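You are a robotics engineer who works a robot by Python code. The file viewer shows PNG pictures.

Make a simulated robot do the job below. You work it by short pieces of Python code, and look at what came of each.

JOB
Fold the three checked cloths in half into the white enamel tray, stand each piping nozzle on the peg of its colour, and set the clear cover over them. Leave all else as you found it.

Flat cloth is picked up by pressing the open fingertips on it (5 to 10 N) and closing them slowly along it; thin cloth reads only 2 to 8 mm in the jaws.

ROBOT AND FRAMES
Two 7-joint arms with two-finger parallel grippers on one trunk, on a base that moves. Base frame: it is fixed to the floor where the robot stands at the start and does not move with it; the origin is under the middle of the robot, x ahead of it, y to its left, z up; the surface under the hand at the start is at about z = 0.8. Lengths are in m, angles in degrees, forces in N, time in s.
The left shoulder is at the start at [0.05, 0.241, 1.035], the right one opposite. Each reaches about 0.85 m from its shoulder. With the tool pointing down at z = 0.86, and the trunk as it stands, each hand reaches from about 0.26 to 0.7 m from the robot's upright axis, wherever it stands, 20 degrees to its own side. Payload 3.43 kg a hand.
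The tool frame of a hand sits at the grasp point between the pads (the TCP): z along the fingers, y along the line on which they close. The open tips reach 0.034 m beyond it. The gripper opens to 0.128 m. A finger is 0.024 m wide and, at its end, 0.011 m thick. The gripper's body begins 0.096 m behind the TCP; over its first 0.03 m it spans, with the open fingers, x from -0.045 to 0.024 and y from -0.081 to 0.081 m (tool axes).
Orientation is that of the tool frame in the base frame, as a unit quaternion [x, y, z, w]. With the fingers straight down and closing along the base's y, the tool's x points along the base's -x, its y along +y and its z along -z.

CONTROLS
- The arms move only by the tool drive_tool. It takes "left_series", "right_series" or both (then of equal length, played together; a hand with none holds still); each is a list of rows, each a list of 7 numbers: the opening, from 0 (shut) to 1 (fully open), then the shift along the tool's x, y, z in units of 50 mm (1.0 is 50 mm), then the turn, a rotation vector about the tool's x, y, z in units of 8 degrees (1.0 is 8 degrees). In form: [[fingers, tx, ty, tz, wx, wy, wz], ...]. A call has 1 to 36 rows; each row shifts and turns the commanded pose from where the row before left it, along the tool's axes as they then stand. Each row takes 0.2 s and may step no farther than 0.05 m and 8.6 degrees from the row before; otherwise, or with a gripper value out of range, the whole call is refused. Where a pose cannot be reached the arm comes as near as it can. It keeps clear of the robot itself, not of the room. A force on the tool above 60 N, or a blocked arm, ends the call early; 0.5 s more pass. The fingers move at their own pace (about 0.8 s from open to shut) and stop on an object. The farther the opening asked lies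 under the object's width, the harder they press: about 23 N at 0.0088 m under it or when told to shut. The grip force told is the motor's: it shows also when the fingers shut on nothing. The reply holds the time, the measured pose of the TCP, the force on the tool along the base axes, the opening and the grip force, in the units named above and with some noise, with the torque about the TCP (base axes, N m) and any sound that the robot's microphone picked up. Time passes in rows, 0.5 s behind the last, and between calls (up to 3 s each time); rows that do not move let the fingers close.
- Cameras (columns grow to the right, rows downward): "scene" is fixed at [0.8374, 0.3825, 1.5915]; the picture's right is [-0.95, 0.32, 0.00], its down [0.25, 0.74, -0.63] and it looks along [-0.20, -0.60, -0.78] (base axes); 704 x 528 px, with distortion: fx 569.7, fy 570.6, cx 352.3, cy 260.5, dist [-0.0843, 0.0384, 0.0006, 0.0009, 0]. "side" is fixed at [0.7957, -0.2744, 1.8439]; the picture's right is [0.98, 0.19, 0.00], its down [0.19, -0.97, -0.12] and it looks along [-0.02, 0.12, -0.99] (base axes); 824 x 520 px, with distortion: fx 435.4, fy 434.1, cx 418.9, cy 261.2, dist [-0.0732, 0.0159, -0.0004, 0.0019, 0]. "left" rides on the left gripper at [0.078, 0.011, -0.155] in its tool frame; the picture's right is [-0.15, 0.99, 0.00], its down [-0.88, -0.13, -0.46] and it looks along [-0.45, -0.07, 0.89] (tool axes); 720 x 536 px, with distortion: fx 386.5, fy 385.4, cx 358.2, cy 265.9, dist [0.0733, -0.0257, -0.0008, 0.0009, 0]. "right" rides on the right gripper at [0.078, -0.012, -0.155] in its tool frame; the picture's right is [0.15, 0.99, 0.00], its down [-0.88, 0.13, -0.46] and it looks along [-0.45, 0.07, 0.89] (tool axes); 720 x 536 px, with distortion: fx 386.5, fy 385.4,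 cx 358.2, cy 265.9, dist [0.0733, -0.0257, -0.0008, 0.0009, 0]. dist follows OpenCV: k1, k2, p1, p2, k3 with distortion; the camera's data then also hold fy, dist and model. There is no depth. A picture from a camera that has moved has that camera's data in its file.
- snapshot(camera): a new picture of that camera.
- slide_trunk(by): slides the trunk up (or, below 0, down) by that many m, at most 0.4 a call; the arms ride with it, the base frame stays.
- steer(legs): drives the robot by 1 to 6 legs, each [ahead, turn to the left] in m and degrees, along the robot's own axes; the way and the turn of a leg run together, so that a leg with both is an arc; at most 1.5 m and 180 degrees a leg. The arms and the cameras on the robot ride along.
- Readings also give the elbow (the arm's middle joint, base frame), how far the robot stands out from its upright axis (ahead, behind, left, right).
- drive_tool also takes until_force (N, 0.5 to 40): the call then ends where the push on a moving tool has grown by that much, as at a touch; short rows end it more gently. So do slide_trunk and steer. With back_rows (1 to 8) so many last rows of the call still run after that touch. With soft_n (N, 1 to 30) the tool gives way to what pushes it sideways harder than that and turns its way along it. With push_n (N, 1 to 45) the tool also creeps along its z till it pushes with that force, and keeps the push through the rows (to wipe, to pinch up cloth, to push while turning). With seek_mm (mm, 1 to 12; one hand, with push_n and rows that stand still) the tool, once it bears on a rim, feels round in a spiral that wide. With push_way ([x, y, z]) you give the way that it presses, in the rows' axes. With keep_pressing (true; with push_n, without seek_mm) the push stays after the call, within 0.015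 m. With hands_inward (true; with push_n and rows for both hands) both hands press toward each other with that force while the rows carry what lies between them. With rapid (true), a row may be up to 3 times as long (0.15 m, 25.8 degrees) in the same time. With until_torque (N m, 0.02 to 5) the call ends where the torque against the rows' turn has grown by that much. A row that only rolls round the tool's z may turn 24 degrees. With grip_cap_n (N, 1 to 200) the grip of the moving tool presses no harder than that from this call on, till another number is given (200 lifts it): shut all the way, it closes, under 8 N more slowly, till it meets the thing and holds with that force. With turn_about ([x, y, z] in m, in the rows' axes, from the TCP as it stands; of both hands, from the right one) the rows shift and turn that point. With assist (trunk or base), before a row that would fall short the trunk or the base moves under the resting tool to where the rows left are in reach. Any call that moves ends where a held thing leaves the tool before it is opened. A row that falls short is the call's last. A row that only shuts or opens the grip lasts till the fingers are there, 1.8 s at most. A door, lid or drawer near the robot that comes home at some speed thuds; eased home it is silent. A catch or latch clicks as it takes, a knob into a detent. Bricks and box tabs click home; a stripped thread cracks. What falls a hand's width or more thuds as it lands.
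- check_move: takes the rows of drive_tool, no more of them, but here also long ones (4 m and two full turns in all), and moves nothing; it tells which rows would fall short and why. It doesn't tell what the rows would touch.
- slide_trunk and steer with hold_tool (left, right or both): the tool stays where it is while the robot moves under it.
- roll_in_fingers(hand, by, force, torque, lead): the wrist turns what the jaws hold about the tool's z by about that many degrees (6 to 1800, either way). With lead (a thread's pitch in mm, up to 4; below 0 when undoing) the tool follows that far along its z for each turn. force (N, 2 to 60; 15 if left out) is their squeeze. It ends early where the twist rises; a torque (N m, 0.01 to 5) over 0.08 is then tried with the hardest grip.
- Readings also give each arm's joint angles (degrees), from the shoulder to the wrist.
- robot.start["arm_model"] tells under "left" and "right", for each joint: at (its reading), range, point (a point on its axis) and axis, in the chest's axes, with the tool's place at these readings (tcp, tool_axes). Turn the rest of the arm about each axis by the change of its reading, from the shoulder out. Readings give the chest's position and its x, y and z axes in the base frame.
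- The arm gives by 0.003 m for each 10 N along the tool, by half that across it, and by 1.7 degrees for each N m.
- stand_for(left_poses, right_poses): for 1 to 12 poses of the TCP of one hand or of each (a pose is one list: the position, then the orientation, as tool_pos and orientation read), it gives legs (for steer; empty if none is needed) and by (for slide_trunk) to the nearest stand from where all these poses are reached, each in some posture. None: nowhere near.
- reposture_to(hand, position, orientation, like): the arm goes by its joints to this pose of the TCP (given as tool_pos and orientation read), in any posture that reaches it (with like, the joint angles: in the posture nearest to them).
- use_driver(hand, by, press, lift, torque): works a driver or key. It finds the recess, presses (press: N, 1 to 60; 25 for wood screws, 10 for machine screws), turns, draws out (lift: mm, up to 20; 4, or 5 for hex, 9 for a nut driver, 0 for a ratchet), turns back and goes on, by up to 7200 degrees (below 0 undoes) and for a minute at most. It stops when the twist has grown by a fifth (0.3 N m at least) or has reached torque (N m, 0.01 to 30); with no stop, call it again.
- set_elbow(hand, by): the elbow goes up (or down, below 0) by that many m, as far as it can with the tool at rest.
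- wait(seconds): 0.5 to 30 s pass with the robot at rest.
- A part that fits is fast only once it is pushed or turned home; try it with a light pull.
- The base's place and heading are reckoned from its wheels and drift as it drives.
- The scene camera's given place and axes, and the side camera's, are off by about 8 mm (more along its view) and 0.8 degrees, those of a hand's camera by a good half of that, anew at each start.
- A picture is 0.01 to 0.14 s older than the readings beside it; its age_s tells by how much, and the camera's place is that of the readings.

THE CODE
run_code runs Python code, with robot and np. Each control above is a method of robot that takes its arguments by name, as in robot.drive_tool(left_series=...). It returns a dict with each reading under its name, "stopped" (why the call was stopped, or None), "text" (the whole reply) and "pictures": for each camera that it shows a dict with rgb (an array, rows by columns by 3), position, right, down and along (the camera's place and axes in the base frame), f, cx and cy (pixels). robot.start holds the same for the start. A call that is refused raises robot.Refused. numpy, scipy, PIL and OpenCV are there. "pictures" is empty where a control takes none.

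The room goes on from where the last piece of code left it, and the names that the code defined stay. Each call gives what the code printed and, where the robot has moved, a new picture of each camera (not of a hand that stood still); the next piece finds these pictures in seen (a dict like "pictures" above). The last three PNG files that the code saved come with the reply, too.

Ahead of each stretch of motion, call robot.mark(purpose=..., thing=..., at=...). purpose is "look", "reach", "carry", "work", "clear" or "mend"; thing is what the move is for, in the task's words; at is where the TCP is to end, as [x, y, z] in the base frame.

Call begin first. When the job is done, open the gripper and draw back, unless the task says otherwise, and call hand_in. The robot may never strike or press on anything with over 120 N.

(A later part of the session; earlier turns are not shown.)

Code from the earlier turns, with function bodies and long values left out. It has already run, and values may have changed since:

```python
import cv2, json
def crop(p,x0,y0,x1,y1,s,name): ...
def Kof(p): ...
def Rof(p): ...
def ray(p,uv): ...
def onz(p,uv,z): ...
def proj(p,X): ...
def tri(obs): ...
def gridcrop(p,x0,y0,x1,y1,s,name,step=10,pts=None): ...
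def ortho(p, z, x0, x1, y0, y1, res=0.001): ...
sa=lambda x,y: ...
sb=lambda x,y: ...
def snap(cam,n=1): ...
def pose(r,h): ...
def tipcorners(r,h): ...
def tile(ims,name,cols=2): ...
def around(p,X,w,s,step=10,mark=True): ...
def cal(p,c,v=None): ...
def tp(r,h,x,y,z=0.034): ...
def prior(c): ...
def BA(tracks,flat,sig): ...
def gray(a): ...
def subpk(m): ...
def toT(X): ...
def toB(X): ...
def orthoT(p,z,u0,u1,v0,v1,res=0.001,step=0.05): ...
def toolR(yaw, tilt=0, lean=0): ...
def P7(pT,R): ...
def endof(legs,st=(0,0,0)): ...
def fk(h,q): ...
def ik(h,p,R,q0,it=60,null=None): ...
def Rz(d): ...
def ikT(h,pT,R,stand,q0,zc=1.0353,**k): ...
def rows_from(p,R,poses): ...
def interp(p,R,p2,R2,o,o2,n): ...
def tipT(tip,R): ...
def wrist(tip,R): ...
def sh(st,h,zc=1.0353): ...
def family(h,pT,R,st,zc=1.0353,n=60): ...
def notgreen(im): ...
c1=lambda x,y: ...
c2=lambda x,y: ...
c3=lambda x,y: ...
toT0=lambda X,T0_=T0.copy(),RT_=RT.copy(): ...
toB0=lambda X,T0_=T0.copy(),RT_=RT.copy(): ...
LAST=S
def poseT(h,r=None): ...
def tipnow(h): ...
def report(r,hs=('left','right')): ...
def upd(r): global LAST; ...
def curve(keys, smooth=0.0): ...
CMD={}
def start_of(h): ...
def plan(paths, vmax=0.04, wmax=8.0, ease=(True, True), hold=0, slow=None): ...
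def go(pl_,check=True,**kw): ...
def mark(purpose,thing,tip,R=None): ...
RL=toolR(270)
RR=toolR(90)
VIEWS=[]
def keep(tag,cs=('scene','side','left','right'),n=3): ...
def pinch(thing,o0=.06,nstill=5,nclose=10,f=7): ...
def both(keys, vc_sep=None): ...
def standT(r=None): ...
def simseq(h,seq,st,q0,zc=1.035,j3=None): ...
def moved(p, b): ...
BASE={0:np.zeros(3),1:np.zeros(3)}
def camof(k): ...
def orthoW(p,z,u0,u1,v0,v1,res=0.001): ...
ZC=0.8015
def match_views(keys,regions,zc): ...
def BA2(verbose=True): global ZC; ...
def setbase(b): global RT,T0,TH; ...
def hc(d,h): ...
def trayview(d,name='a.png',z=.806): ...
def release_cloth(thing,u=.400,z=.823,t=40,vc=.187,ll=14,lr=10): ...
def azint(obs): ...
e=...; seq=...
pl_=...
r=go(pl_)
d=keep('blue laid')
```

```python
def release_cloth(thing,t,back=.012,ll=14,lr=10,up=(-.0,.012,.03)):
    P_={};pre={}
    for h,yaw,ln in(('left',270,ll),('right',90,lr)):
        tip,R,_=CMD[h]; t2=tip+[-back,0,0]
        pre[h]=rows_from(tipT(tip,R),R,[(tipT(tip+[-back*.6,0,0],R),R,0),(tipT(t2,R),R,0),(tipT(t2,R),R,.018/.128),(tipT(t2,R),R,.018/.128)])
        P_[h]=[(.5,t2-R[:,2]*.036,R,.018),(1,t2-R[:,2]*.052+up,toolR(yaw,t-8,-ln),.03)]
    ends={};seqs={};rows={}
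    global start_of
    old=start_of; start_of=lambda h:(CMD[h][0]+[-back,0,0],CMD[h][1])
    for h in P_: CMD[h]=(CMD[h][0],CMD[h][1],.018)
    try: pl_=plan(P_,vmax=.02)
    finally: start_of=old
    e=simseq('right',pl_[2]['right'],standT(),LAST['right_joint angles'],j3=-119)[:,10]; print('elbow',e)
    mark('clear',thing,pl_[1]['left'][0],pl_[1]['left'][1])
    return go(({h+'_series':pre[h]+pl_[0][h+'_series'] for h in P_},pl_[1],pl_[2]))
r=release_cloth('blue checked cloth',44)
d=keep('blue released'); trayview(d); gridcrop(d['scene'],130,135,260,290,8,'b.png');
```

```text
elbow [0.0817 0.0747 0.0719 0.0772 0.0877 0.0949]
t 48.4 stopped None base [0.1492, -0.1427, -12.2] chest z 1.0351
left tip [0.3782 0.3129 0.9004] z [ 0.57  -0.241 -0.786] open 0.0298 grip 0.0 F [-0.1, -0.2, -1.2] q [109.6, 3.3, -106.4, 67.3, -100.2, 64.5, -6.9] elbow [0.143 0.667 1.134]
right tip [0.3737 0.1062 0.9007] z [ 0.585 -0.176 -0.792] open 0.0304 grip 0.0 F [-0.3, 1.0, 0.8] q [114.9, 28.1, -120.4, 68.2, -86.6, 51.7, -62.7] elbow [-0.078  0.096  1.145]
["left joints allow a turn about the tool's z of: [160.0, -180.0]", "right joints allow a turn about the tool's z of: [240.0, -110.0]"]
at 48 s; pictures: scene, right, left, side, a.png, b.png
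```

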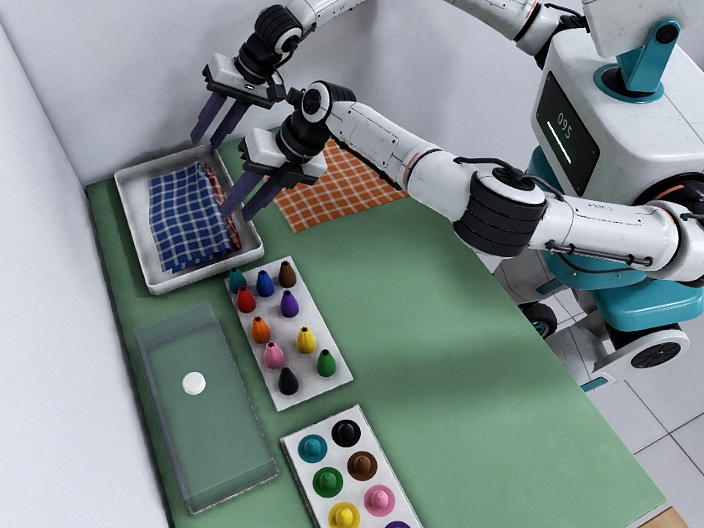

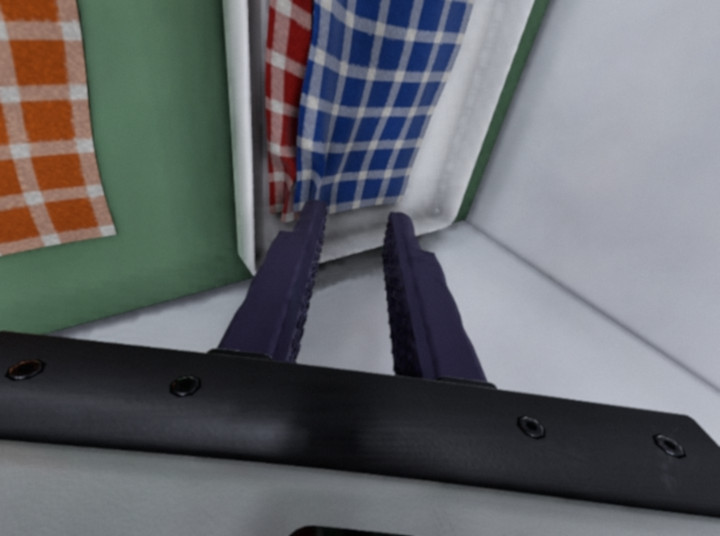

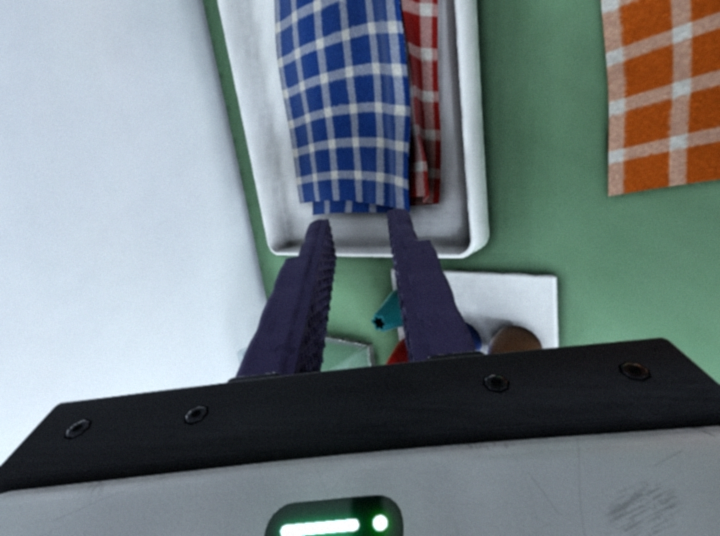

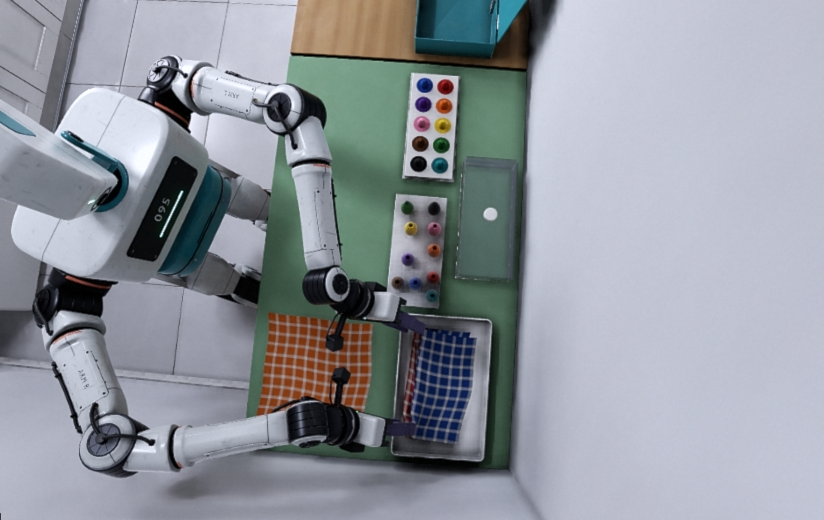

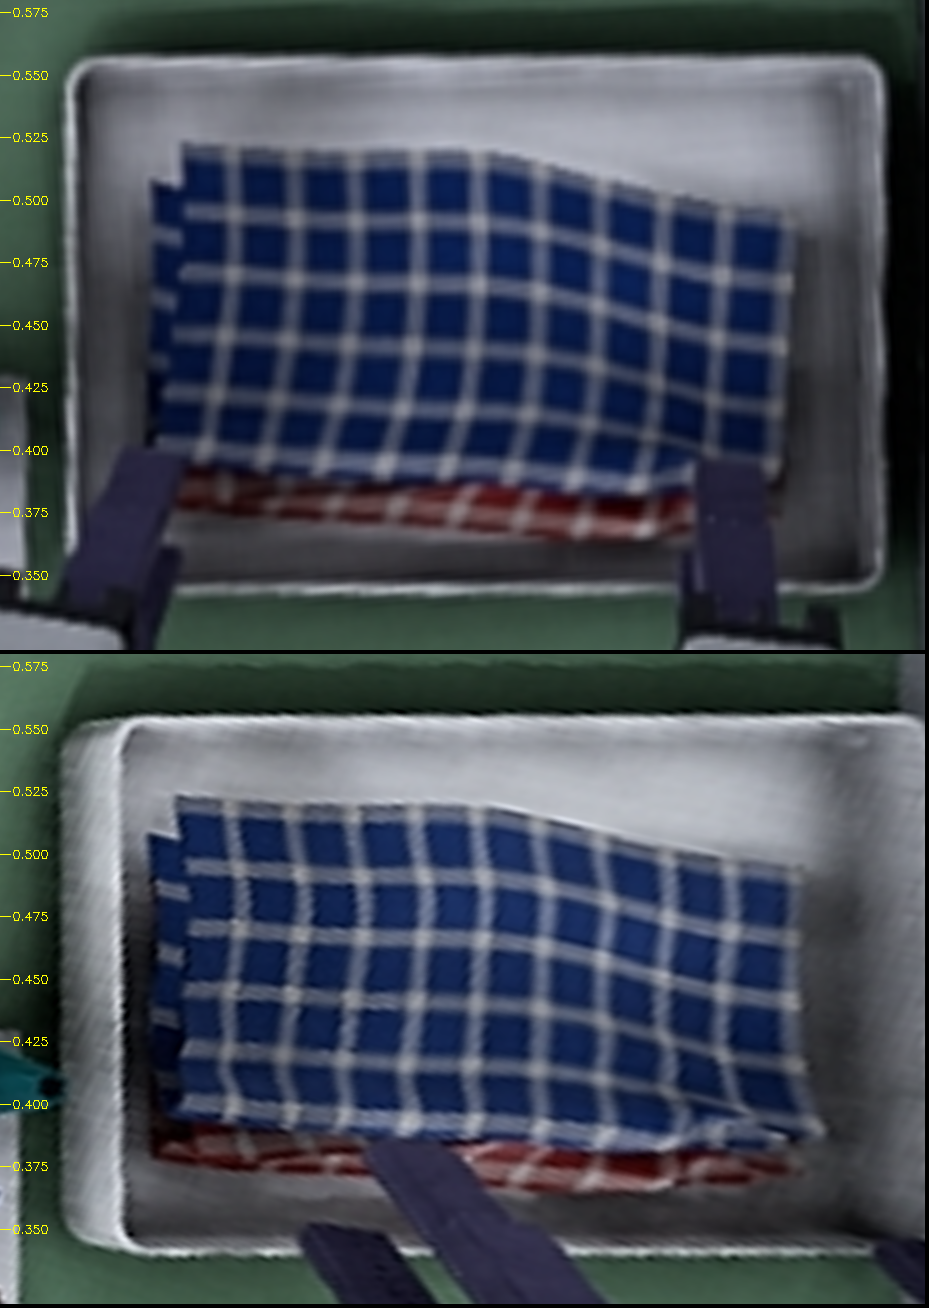

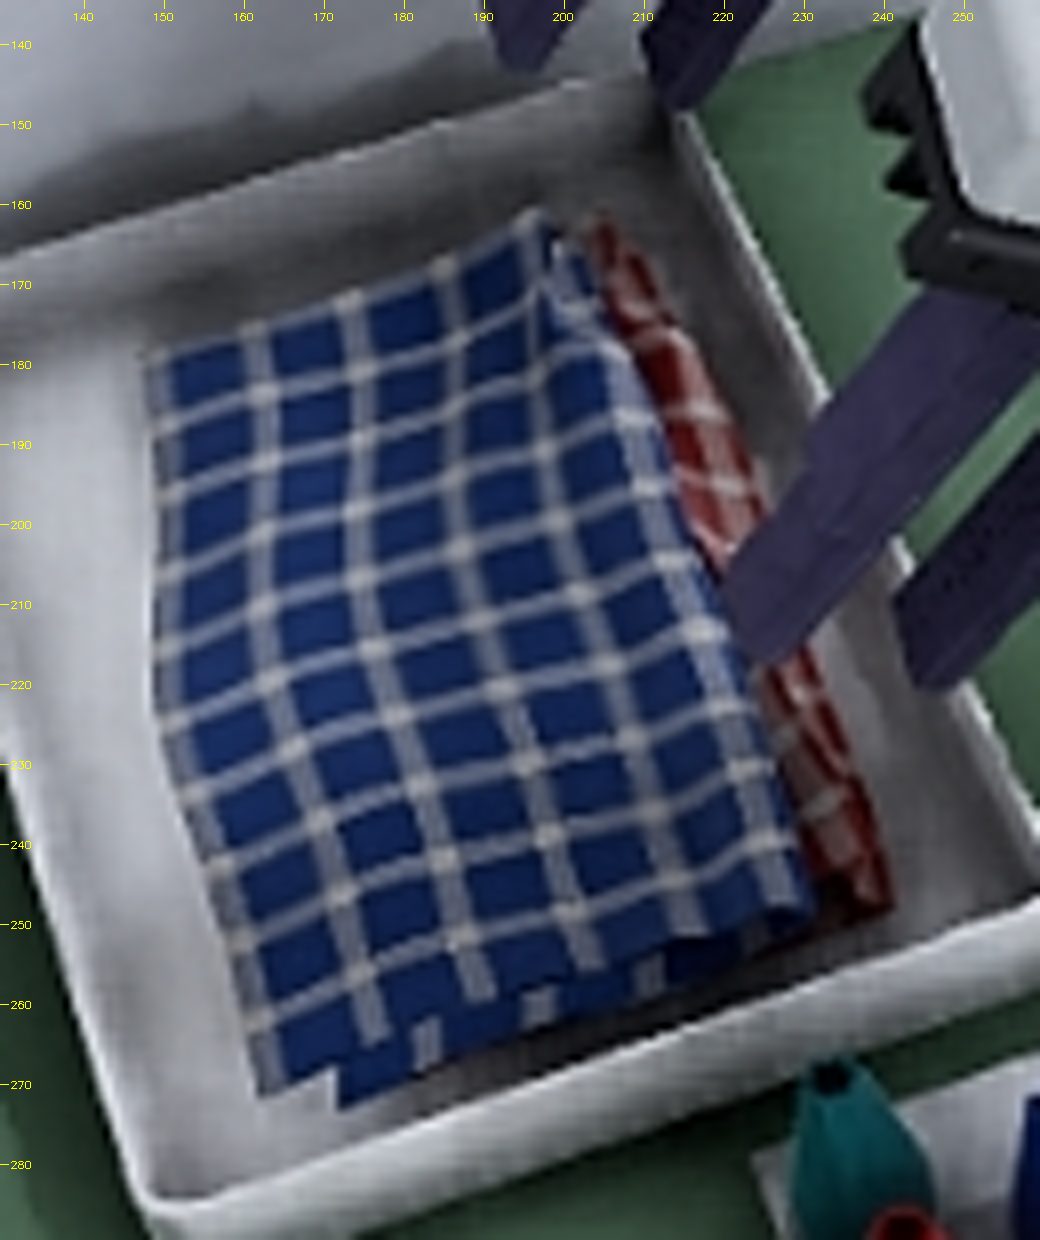

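```python
dv={t:dd for t,dd,_ in VIEWS}
p=cal(dv['blue hover']['side'],'side')
gridcrop(p,250,220,360,320,9,'a.png',10,pts=proj(p,toB0([[.1482,.3946-x,z] for x in(.045,.06,.075) for z in(.95,1.0)])))
for back in(.085,.10):
    st=standT(); st2=st+np.r_[-back*np.cos(np.radians(st[2])),-back*np.sin(np.radians(st[2])),0]
    np.set_printoptions(precision=3)
    print(back,st2);print(simseq('right',[([.22,.11,.87],toolR(90,18,-5),0),([.149,.088,.80],toolR(90),0),([.16,.095,.9],toolR(90,6,-2),0),([.25,.11,.975],toolR(90,30,-7),0),([.36,.11,.985],toolR(90,48,-9),0)],st2,LAST['right_joint angles'],j3=-118)[:,[3,7,9,10,11]])
    print(simseq('left',[([.154,.292,.80],toolR(270),0),([.165,.30,.9],toolR(270,6,-4),0),([.25,.31,.975],toolR(270,30,-10),0),([.36,.31,.985],toolR(270,48,-15),0)],st2,LAST['left_joint angles'],j3=-112)[:,[1,3,7,9,10,11]])
np.set_printoptions(precision=4)
```

```text
0.085 [ -0.336   0.573 -18.148]
[[61.65   0.    -0.163  0.113  1.136]
 [51.479  0.    -0.149  0.112  1.099]
 [55.068  0.    -0.168  0.115  1.149]
 [62.644  0.    -0.182  0.118  1.175]
 [50.652  0.    -0.138  0.146  1.148]]
[[-18.153  33.119   0.015   0.023   0.587   1.065]
 [-20.167  30.705   0.      0.001   0.585   1.136]
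 [ -9.52   51.029   0.      0.014   0.639   1.188]
 [ -5.431  50.062   0.      0.04    0.653   1.156]]
0.1 [ -0.35    0.577 -18.148]
[[55.208  0.    -0.164  0.129  1.131]
 [43.31   0.    -0.148  0.132  1.092]
 [47.802  0.    -0.167  0.132  1.144]
 [56.571  0.    -0.182  0.133  1.171]
 [42.449  0.    -0.138  0.166  1.14 ]]
[[-17.78   31.719   0.022   0.011   0.593   1.064]
 [-20.507  26.043   0.005  -0.009   0.585   1.117]
 [-11.669  44.55    0.     -0.001   0.632   1.177]
 [ -8.019  42.817   0.      0.023   0.644   1.145]]
at 48 s; pictures: a.png
```

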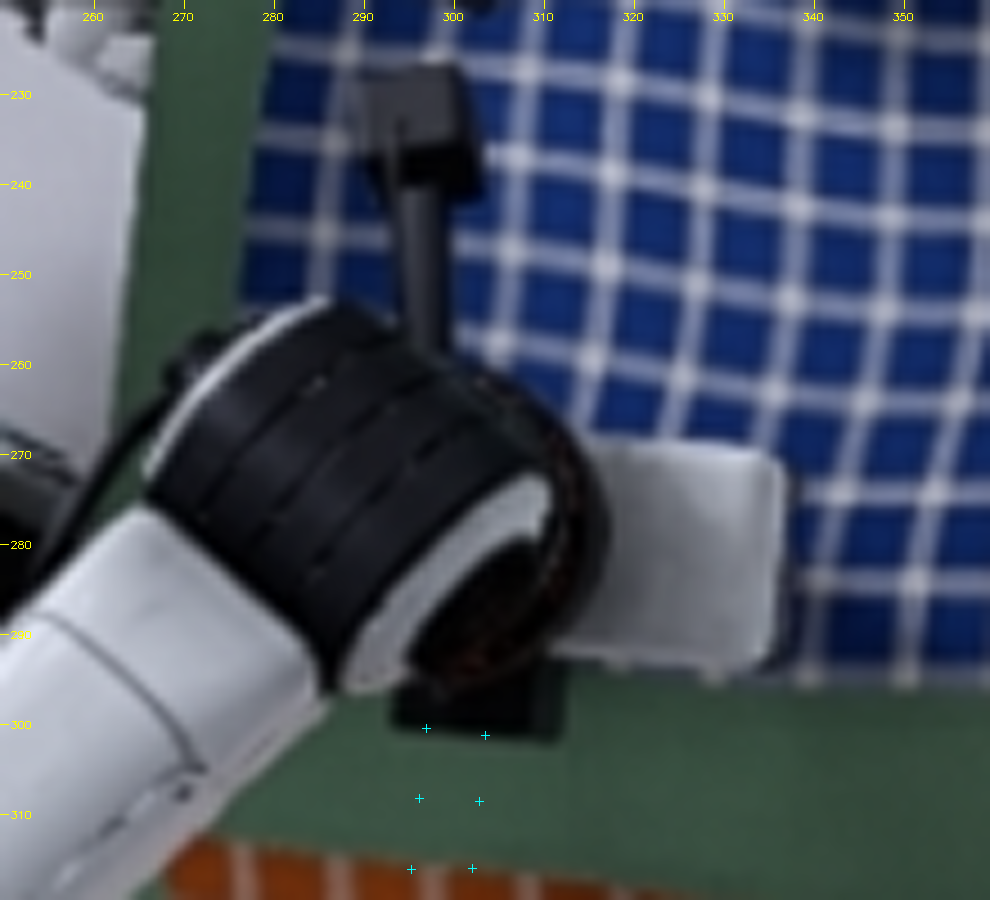

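```python
back=.068
st=standT(); st2=st+np.r_[-back*np.cos(np.radians(st[2])),-back*np.sin(np.radians(st[2])),0]
a=simseq('right',[([.23,.115,.875],toolR(90,20,-6),0),([.149,.087,.80],toolR(90),0),([.16,.095,.9],toolR(90,6,-2),0),([.25,.115,.975],toolR(90,30,-7),0)],st2,LAST['right_joint angles'],j3=-118)[:,[3,7,9,10,11]]
b=simseq('left',[([.154,.292,.80],toolR(270,0,-3),0),([.165,.30,.9],toolR(270,6,-6),0),([.25,.32,.975],toolR(270,30,-11),0)],st2,LAST['left_joint angles'],j3=-112)[:,[1,3,7,9,10,11]]
print(a,b)
if a[:,3].min()>.088 and b[:,2].max()<1e-3:
    mark('reach','orange checked cloth',[.1542,.292,.807])
    r=upd(robot.steer(legs=[[-back,0]])); report(r); print(standT())
    for h in('left','right'):
        p,R=poseT(h); CMD[h]=(p+R[:,2]*.034,R,CMD[h][2])
    d=keep('backed')
```

```text
[[68.9005  0.     -0.159   0.0997  1.142 ]
 [59.0768  0.     -0.1497  0.093   1.1042]
 [62.1918  0.     -0.1684  0.0976  1.153 ]
 [69.4528  0.     -0.1802  0.104   1.1793]] [[-18.7316  36.7928   0.       0.0351   0.5815   1.089 ]
 [-13.8343  45.6148   0.       0.0306   0.6092   1.1585]
 [ -4.4434  62.0552   0.       0.0342   0.6603   1.2039]]
t 49.7 stopped None base [0.0821, -0.1298, -11.8] chest z 1.0351
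left tip [0.3141 0.3356 0.9006] z [ 0.572 -0.24  -0.784] open 0.0298 grip 0.0 F [0.4, 0.5, -0.1] q [109.6, 3.3, -106.4, 67.4, -100.3, 64.5, -6.8] elbow [0.078 0.689 1.134]
right tip [0.3098 0.1286 0.9013] z [ 0.583 -0.172 -0.794] open 0.0304 grip 0.0 F [-0.3, -0.6, 0.4] q [114.9, 28.0, -120.3, 67.9, -86.3, 52.0, -63.0] elbow [-0.141  0.118  1.145]
[ -0.3204   0.5658 -17.7479]
at 50 s; pictures: scene, right, left, side
```

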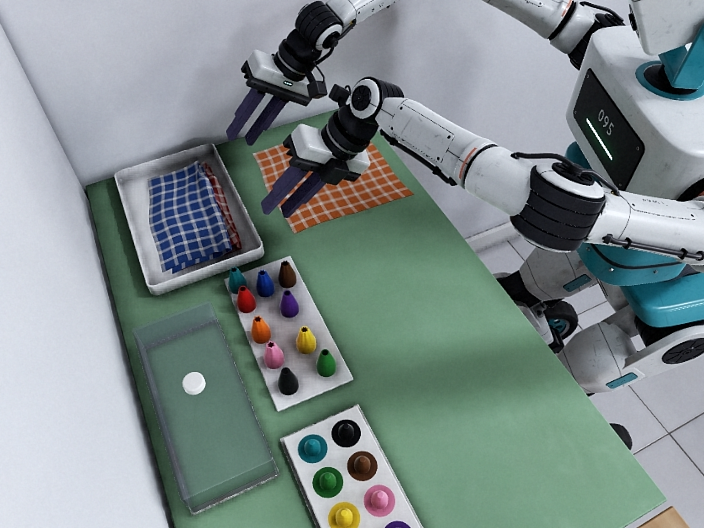

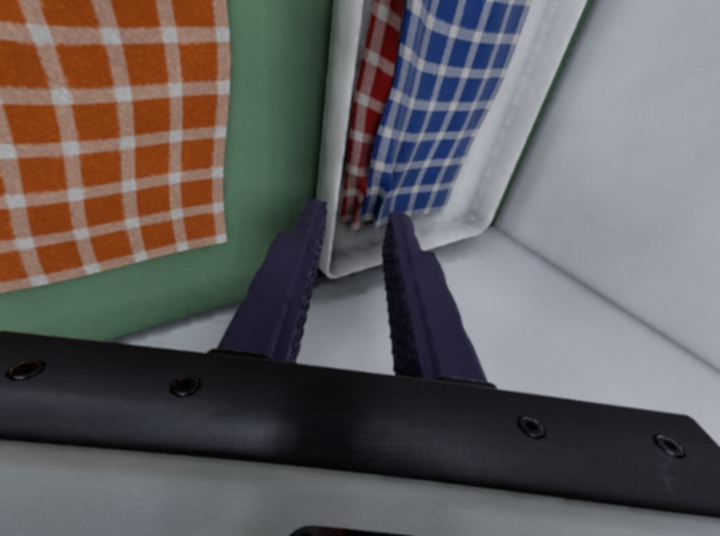

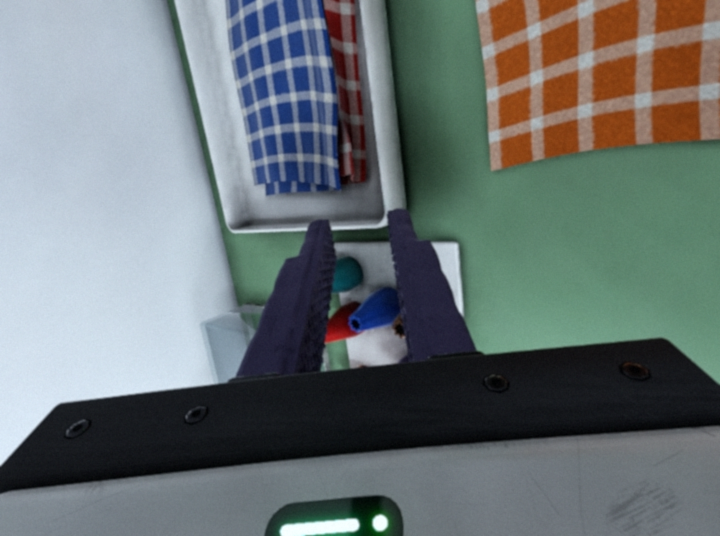

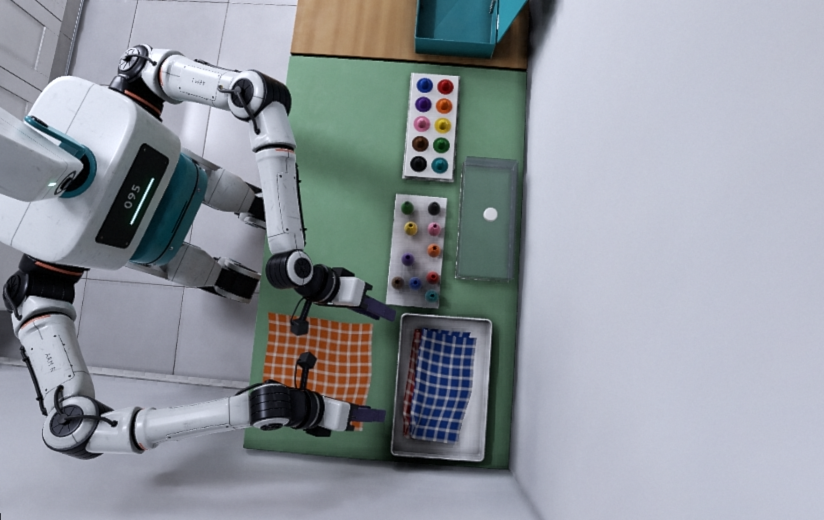

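```python
def localize(d,regions,hs=('left','right')):
    b=BASE[max(BASE)].copy(); ref=cv2.GaussianBlur(gray(orthoW(camof(('start','side')),ZC,0,.32,0,1.,.001)),(0,0),1.2); A=[];y=[]
    for h in hs:
        Oh=orthoW(moved(cal(d[h],h),b),ZC,0,.32,0,1.,.001); Gh=cv2.GaussianBlur(gray(Oh),(0,0),1.2)
        for vc in regions:
            for u in np.arange(.04,.275,.019):
                for v in np.arange(vc-.114,vc+.12,.019):
                    r_=int(round((.32-u)/.001)); c_=int(round((1-v)/.001))
                    if Oh[r_-21:r_+22,c_-21:c_+22].max(2).min()==0: continue
                    m=subpk(cv2.matchTemplate(Gh[r_-24:r_+25,c_-24:c_+25],ref[r_-16:r_+17,c_-16:c_+17],cv2.TM_CCOEFF_NORMED))
                    if m and m[2]>.87:
                        Xt=toB0([u,v,0]); e=Xt-toB0([u-(m[1]-8)*.001,v-(m[0]-8)*.001,0]); q=Xt-[.5,-.1,0]
                        A+=[[1,0,-q[1]],[0,1,q[0]]]; y+=[e[0],e[1]]
    A=np.array(A+[[0,0,.3]]);y=np.array(y+[0]); x=np.linalg.lstsq(A,y,rcond=None)[0]; print('n',len(y)//2,'delta',x[:2]*1000,np.degrees(x[2]),'rms',np.std(A@x-y)*1000)
    return b+x
BASE[2]=localize(d,[.19]); setbase(BASE[2]); print(standT())
pl_=plan({'left':[(.7,[.175,.30,.853],toolR(270,6,-5),.06),(1,[.1542,.292,.807],toolR(270,0,-3),.06)],
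          'right':[(.7,[.172,.096,.853],toolR(90,6,-2),.06),(1,[.1492,.087,.807],RR,.06)]},vmax=.035,wmax=6)
seq=pl_[2]; e=simseq('right',seq['right'],standT(),LAST['right_joint angles'],j3=-118)[:,10]; print(e)
if e.min()>.086:
    mark('reach','orange checked cloth',[.1542,.292,.807]); r=go(pl_)
    d=keep('orange hover')
```

```text
n 36 delta [-1.0931 -0.6743] 0.1946984459301888 rms 0.724916531818142
[ -0.3216   0.5639 -17.5532]
[0.1091 0.1052 0.1017 0.0986 0.0956 0.0931 0.0906 0.0898]
NOT MOVED: left hand would fall short: row 8 (row 8: the arm would meet the robot's body; short by 0.007 m and 1.0 degrees; the last pose is in reach with the trunk moved by 0.05 m; with assist the robot looks for a place from which the rows are in reach)
at 50 s; pictures: scene, side
```

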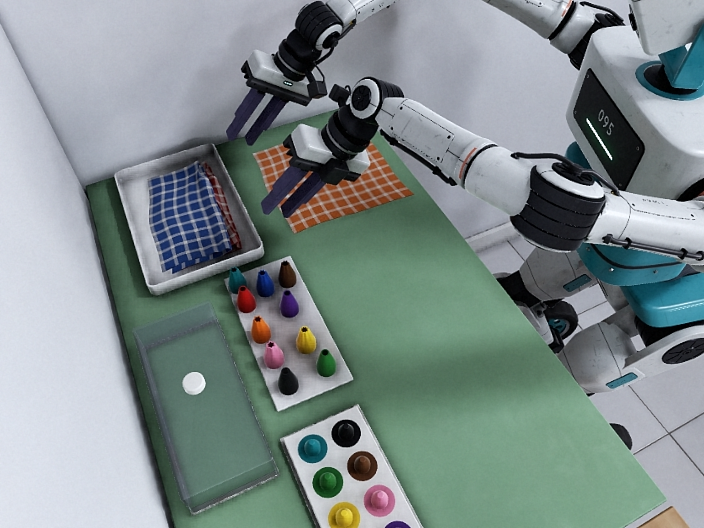

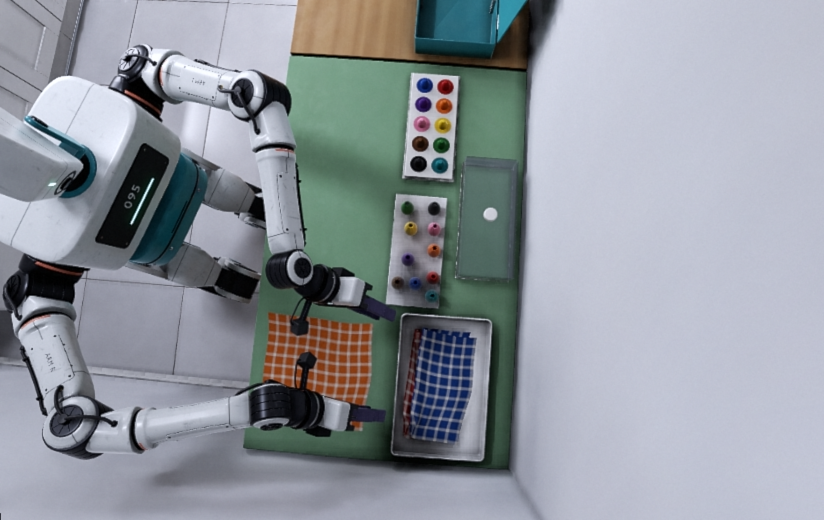

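```python
def orange_plan(ln,z):
    return plan({'left':[(.7,[.175,.302,.853],toolR(270,6,-ln-2),.06),(1,[.1542,.2925,z],toolR(270,0,-ln),.06)],
          'right':[(.7,[.172,.096,.853],toolR(90,6,-2),.06),(1,[.1492,.087,z],RR,.06)]},vmax=.035,wmax=6)
for ln in(5,6,7,8,10):
    print(ln,robot.check_move(**orange_plan(ln,.797)[0])['text'])
```

```text
5 every row is in reach
6 every row is in reach
7 every row is in reach
8 every row is in reach
10 every row is in reach
at 50 s; pictures: scene, side
```

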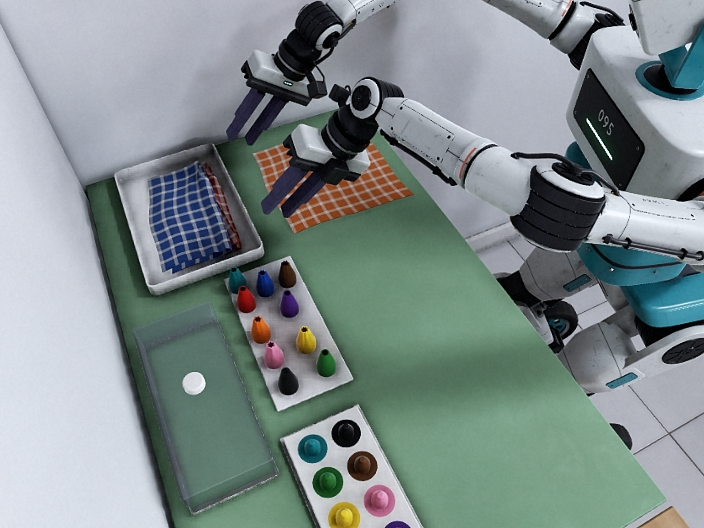

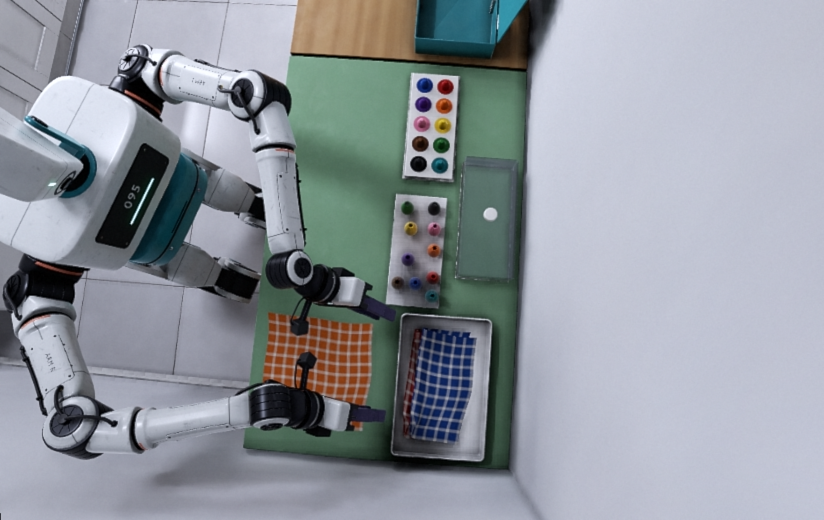

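```python
mark('reach','orange checked cloth',[.1542,.2925,.807]); r=go(orange_plan(5.5,.807))
d=keep('orange hover')
```

```text
t 51.8 stopped None base [0.0817, -0.1297, -11.8] chest z 1.0351
left tip [0.1537 0.2927 0.8069] z [-0.003 -0.095 -0.996] open 0.061 grip 0.1 F [0.1, -0.9, 1.1] q [97.9, -14.3, -97.2, 41.4, -76.3, 84.6, -17.5] elbow [0.047 0.599 1.073]
right tip [0.1482 0.0872 0.8065] z [-0.001  0.001 -1.   ] open 0.0605 grip 0.1 F [-0.3, 0.0, 1.1] q [107.6, 33.6, -118.1, 58.9, -67.9, 82.8, -87.3] elbow [-0.15   0.091  1.107]
["left joints allow a turn about the tool's z of: [150.0, -190.0]", "right joints allow a turn about the tool's z of: [260.0, -80.0]"]
at 52 s; pictures: scene, right, left, side
```

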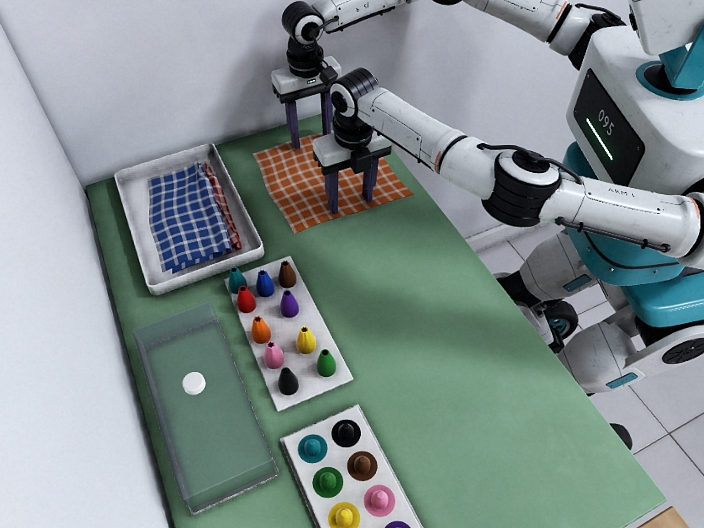

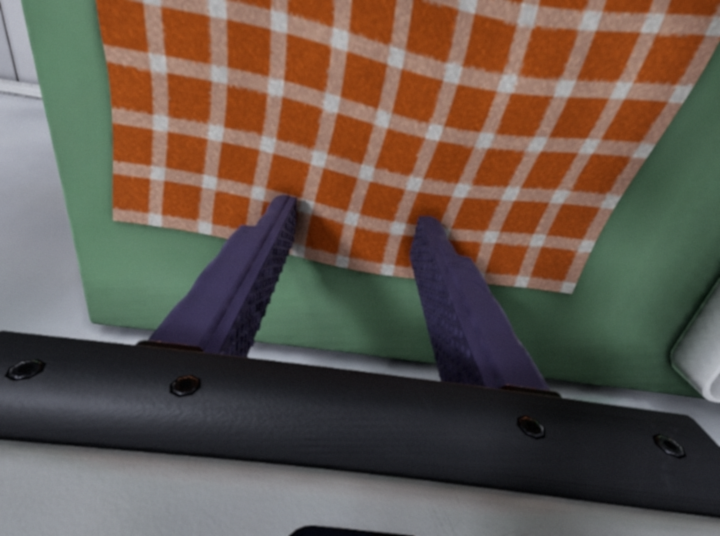

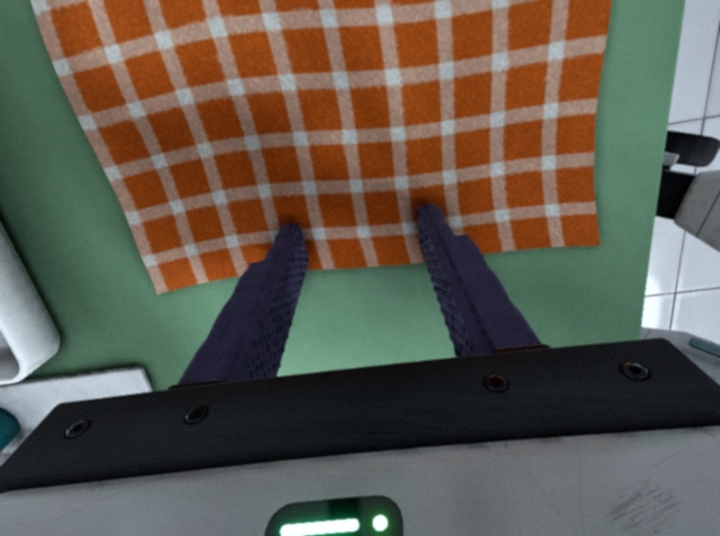

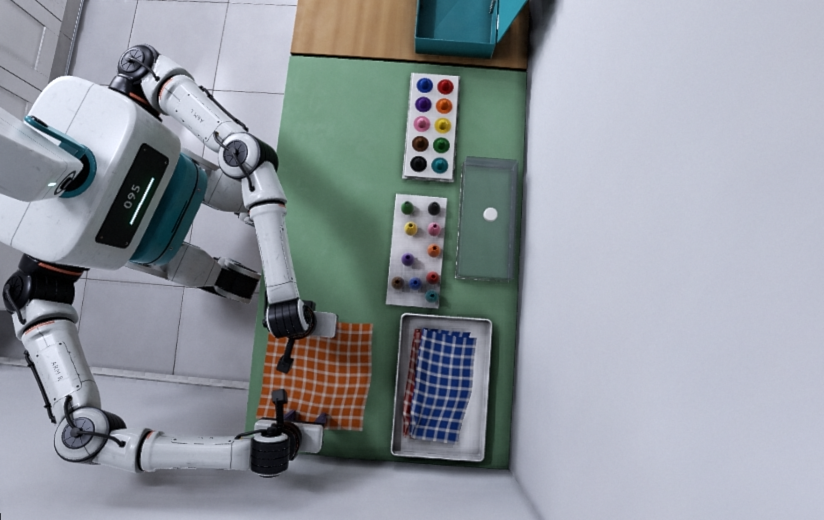

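```python
r=pinch('orange checked cloth',nstill=6,nclose=10)
if all(.002<r[h+'_opening']<.008 for h in('left','right')) and not r['stopped']:
    for h in('left','right'):
        t,R,o=CMD[h]; CMD[h]=(t-[0,0,.002],toolR(270,0,-5.5) if h=='left' else toolR(90),0.)
    pl_=plan(both([(.28,.160,.194,.895,7,8,2,0,.204),(.6,.262,.212,.972,30,13,7,0,.2035),(1,.452,.2075,.968,59,18,11,0,.2035)]),vmax=.034,wmax=6.5)
    seq=pl_[2]; e=simseq('right',seq['right'],standT(),LAST['right_joint angles'],j3=-118); print(e[:,10],e[:,7].max(),e[-1,3])
    if e[:,10].min()>.086:
        mark('carry','orange checked cloth',[.517,.289,.968],toolR(270,59,-18)); r=go(pl_)
```

```text
t 62.2 stopped None base [0.0817, -0.1297, -11.8] chest z 1.0351
left tip [0.1536 0.292  0.8026] z [ 0.005 -0.101 -0.995] open 0.0035 grip 22.6 F [1.6, -2.7, 7.0] q [97.4, -14.0, -97.5, 42.3, -76.8, 83.6, -16.9] elbow [0.049 0.601 1.071]
right tip [0.1487 0.0874 0.8014] z [ 0.005 -0.006 -1.   ] open 0.0036 grip 9.5 F [-0.5, 0.5, 6.4] q [107.0, 33.8, -117.8, 59.4, -68.7, 81.9, -87.1] elbow [-0.15   0.091  1.104]
["left joints allow a turn about the tool's z of: [150.0, -190.0]", "right joints allow a turn about the tool's z of: [260.0, -80.0]"]
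[0.0893 0.0892 0.0881 0.0896 0.095  0.1009 0.1051 0.1085 0.1155 0.126  0.141  0.1628 0.1805] 7.432082942085662e-10 32.83270779136368
t 65.3 stopped None base [0.0817, -0.1298, -11.8] chest z 1.036
left tip [0.4541 0.3085 0.9633] z [ 0.811 -0.306 -0.498] open 0.0034 grip 22.5 F [-0.9, -2.2, 1.0] q [103.6, -5.9, -110.1, 38.7, -113.8, 45.8, -19.2] elbow [0.067 0.64  1.101]
right tip [0.4509 0.1043 0.9619] z [ 0.836 -0.187 -0.516] open 0.0036 grip 9.1 F [-1.9, 2.0, 0.5] q [100.3, 11.7, -107.3, 28.4, -87.9, 34.3, -77.4] elbow [-0.073  0.185  1.085]
["left joints allow a turn about the tool's z of: [150.0, -200.0]", "right joints allow a turn about the tool's z of: [250.0, -90.0]"]
at 65 s; pictures: scene, right, left, side
```

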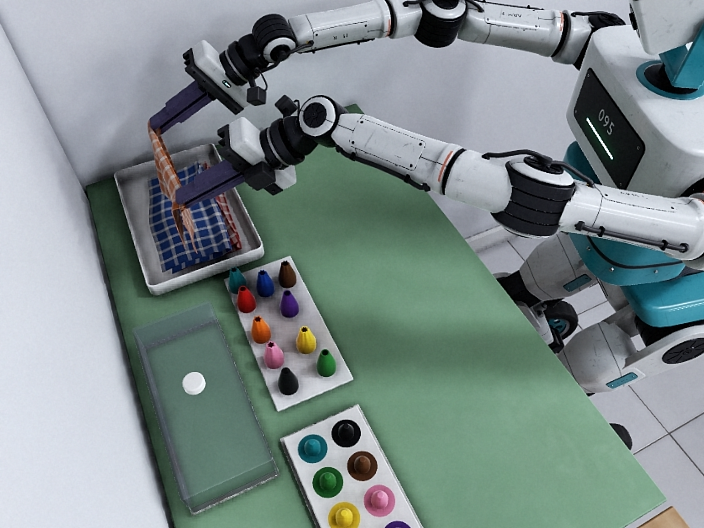

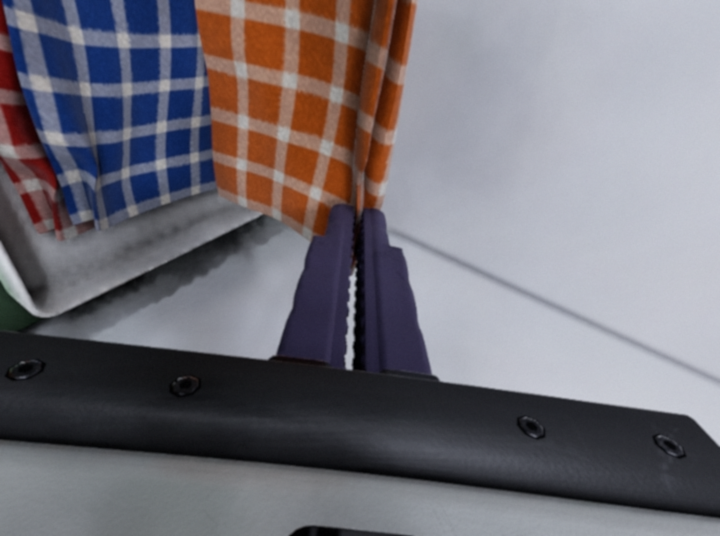

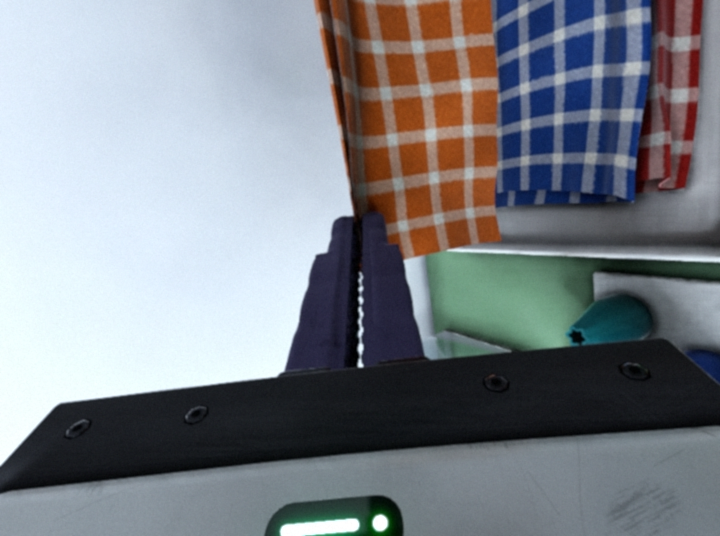

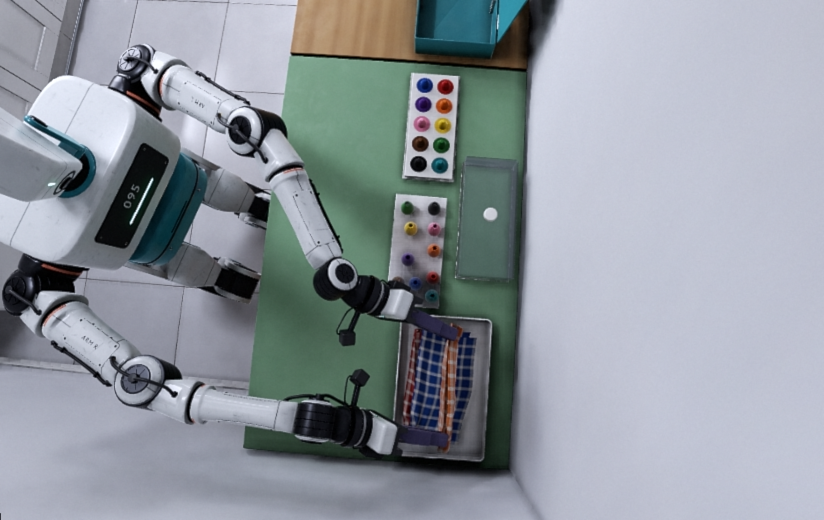

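```python
mark('carry','orange checked cloth',[.519,.288,.963],toolR(270,59,-18))
r=upd(robot.steer(legs=[[.067,0]])); report(r); print(standT())
for h in('left','right'):
    p,R=poseT(h); CMD[h]=(p+R[:,2]*.034,R,0.)
d=keep('orange over tray'); tile([gridcrop(d['scene'],95,110,215,290,5.5,None),gridcrop(d['side'],420,310,500,470,6,None)],'a.png')
```

```text
t 66.7 stopped None base [0.143, -0.1451, -11.9] chest z 1.0359
left tip [0.5176 0.2885 0.9617] z [ 0.811 -0.304 -0.5  ] open 0.0034 grip 22.6 F [1.4, -3.0, 1.0] q [103.5, -6.0, -110.1, 38.5, -113.7, 45.8, -19.3] elbow [0.129 0.62  1.101]
right tip [0.5142 0.0839 0.9615] z [ 0.836 -0.187 -0.516] open 0.0036 grip 8.8 F [-2.1, 2.8, 0.7] q [100.3, 11.6, -107.3, 28.2, -87.8, 34.3, -77.6] elbow [-0.01   0.165  1.085]
[ -0.2626   0.5425 -17.6532]
at 68 s; pictures: scene, right, left, side, a.png
```

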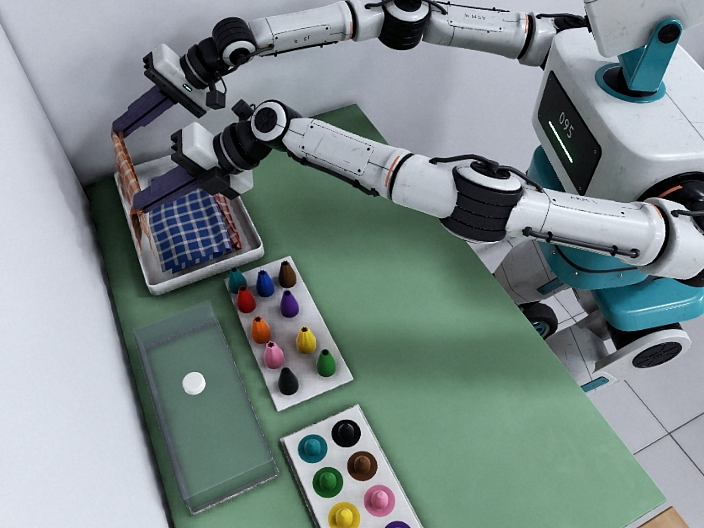

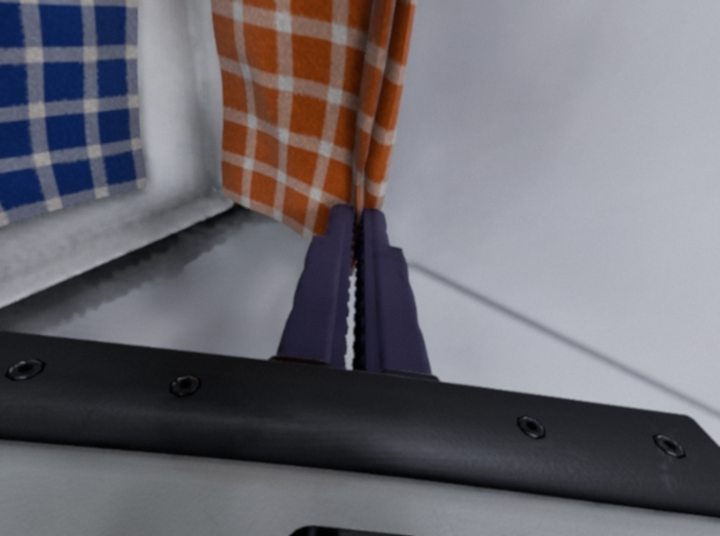

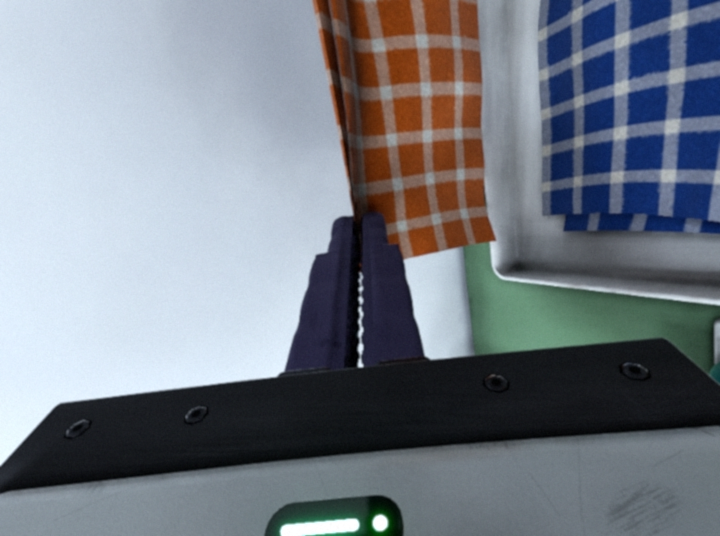

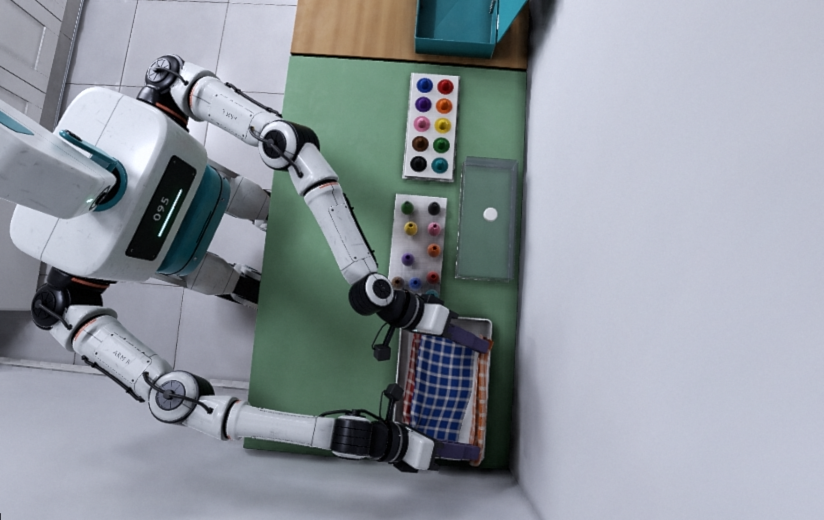

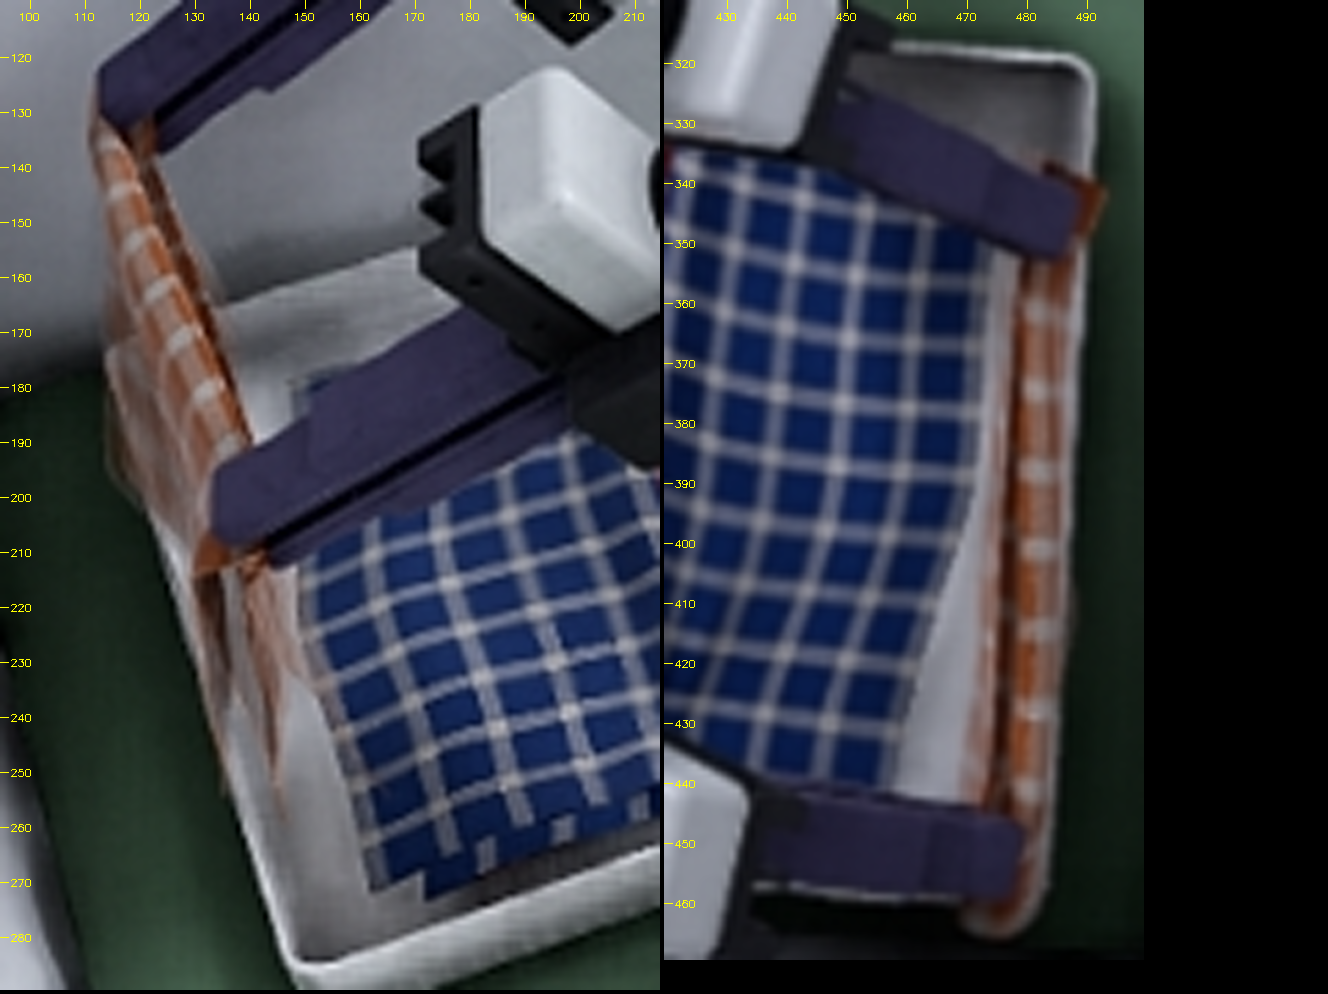

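```python
d=keep('orange over tray 2',n=1); d2=keep('orange over tray 3',n=1)
tile([gridcrop(d['scene'],95,110,215,290,5.5,None),gridcrop(d2['scene'],95,110,215,290,5.5,None),gridcrop(d2['side'],420,310,500,470,6,None)],'a.png',3)
tile([d2['left']['rgb'],d2['right']['rgb']],'b.png')
```

```text
at 69 s; pictures: a.png, b.png
```

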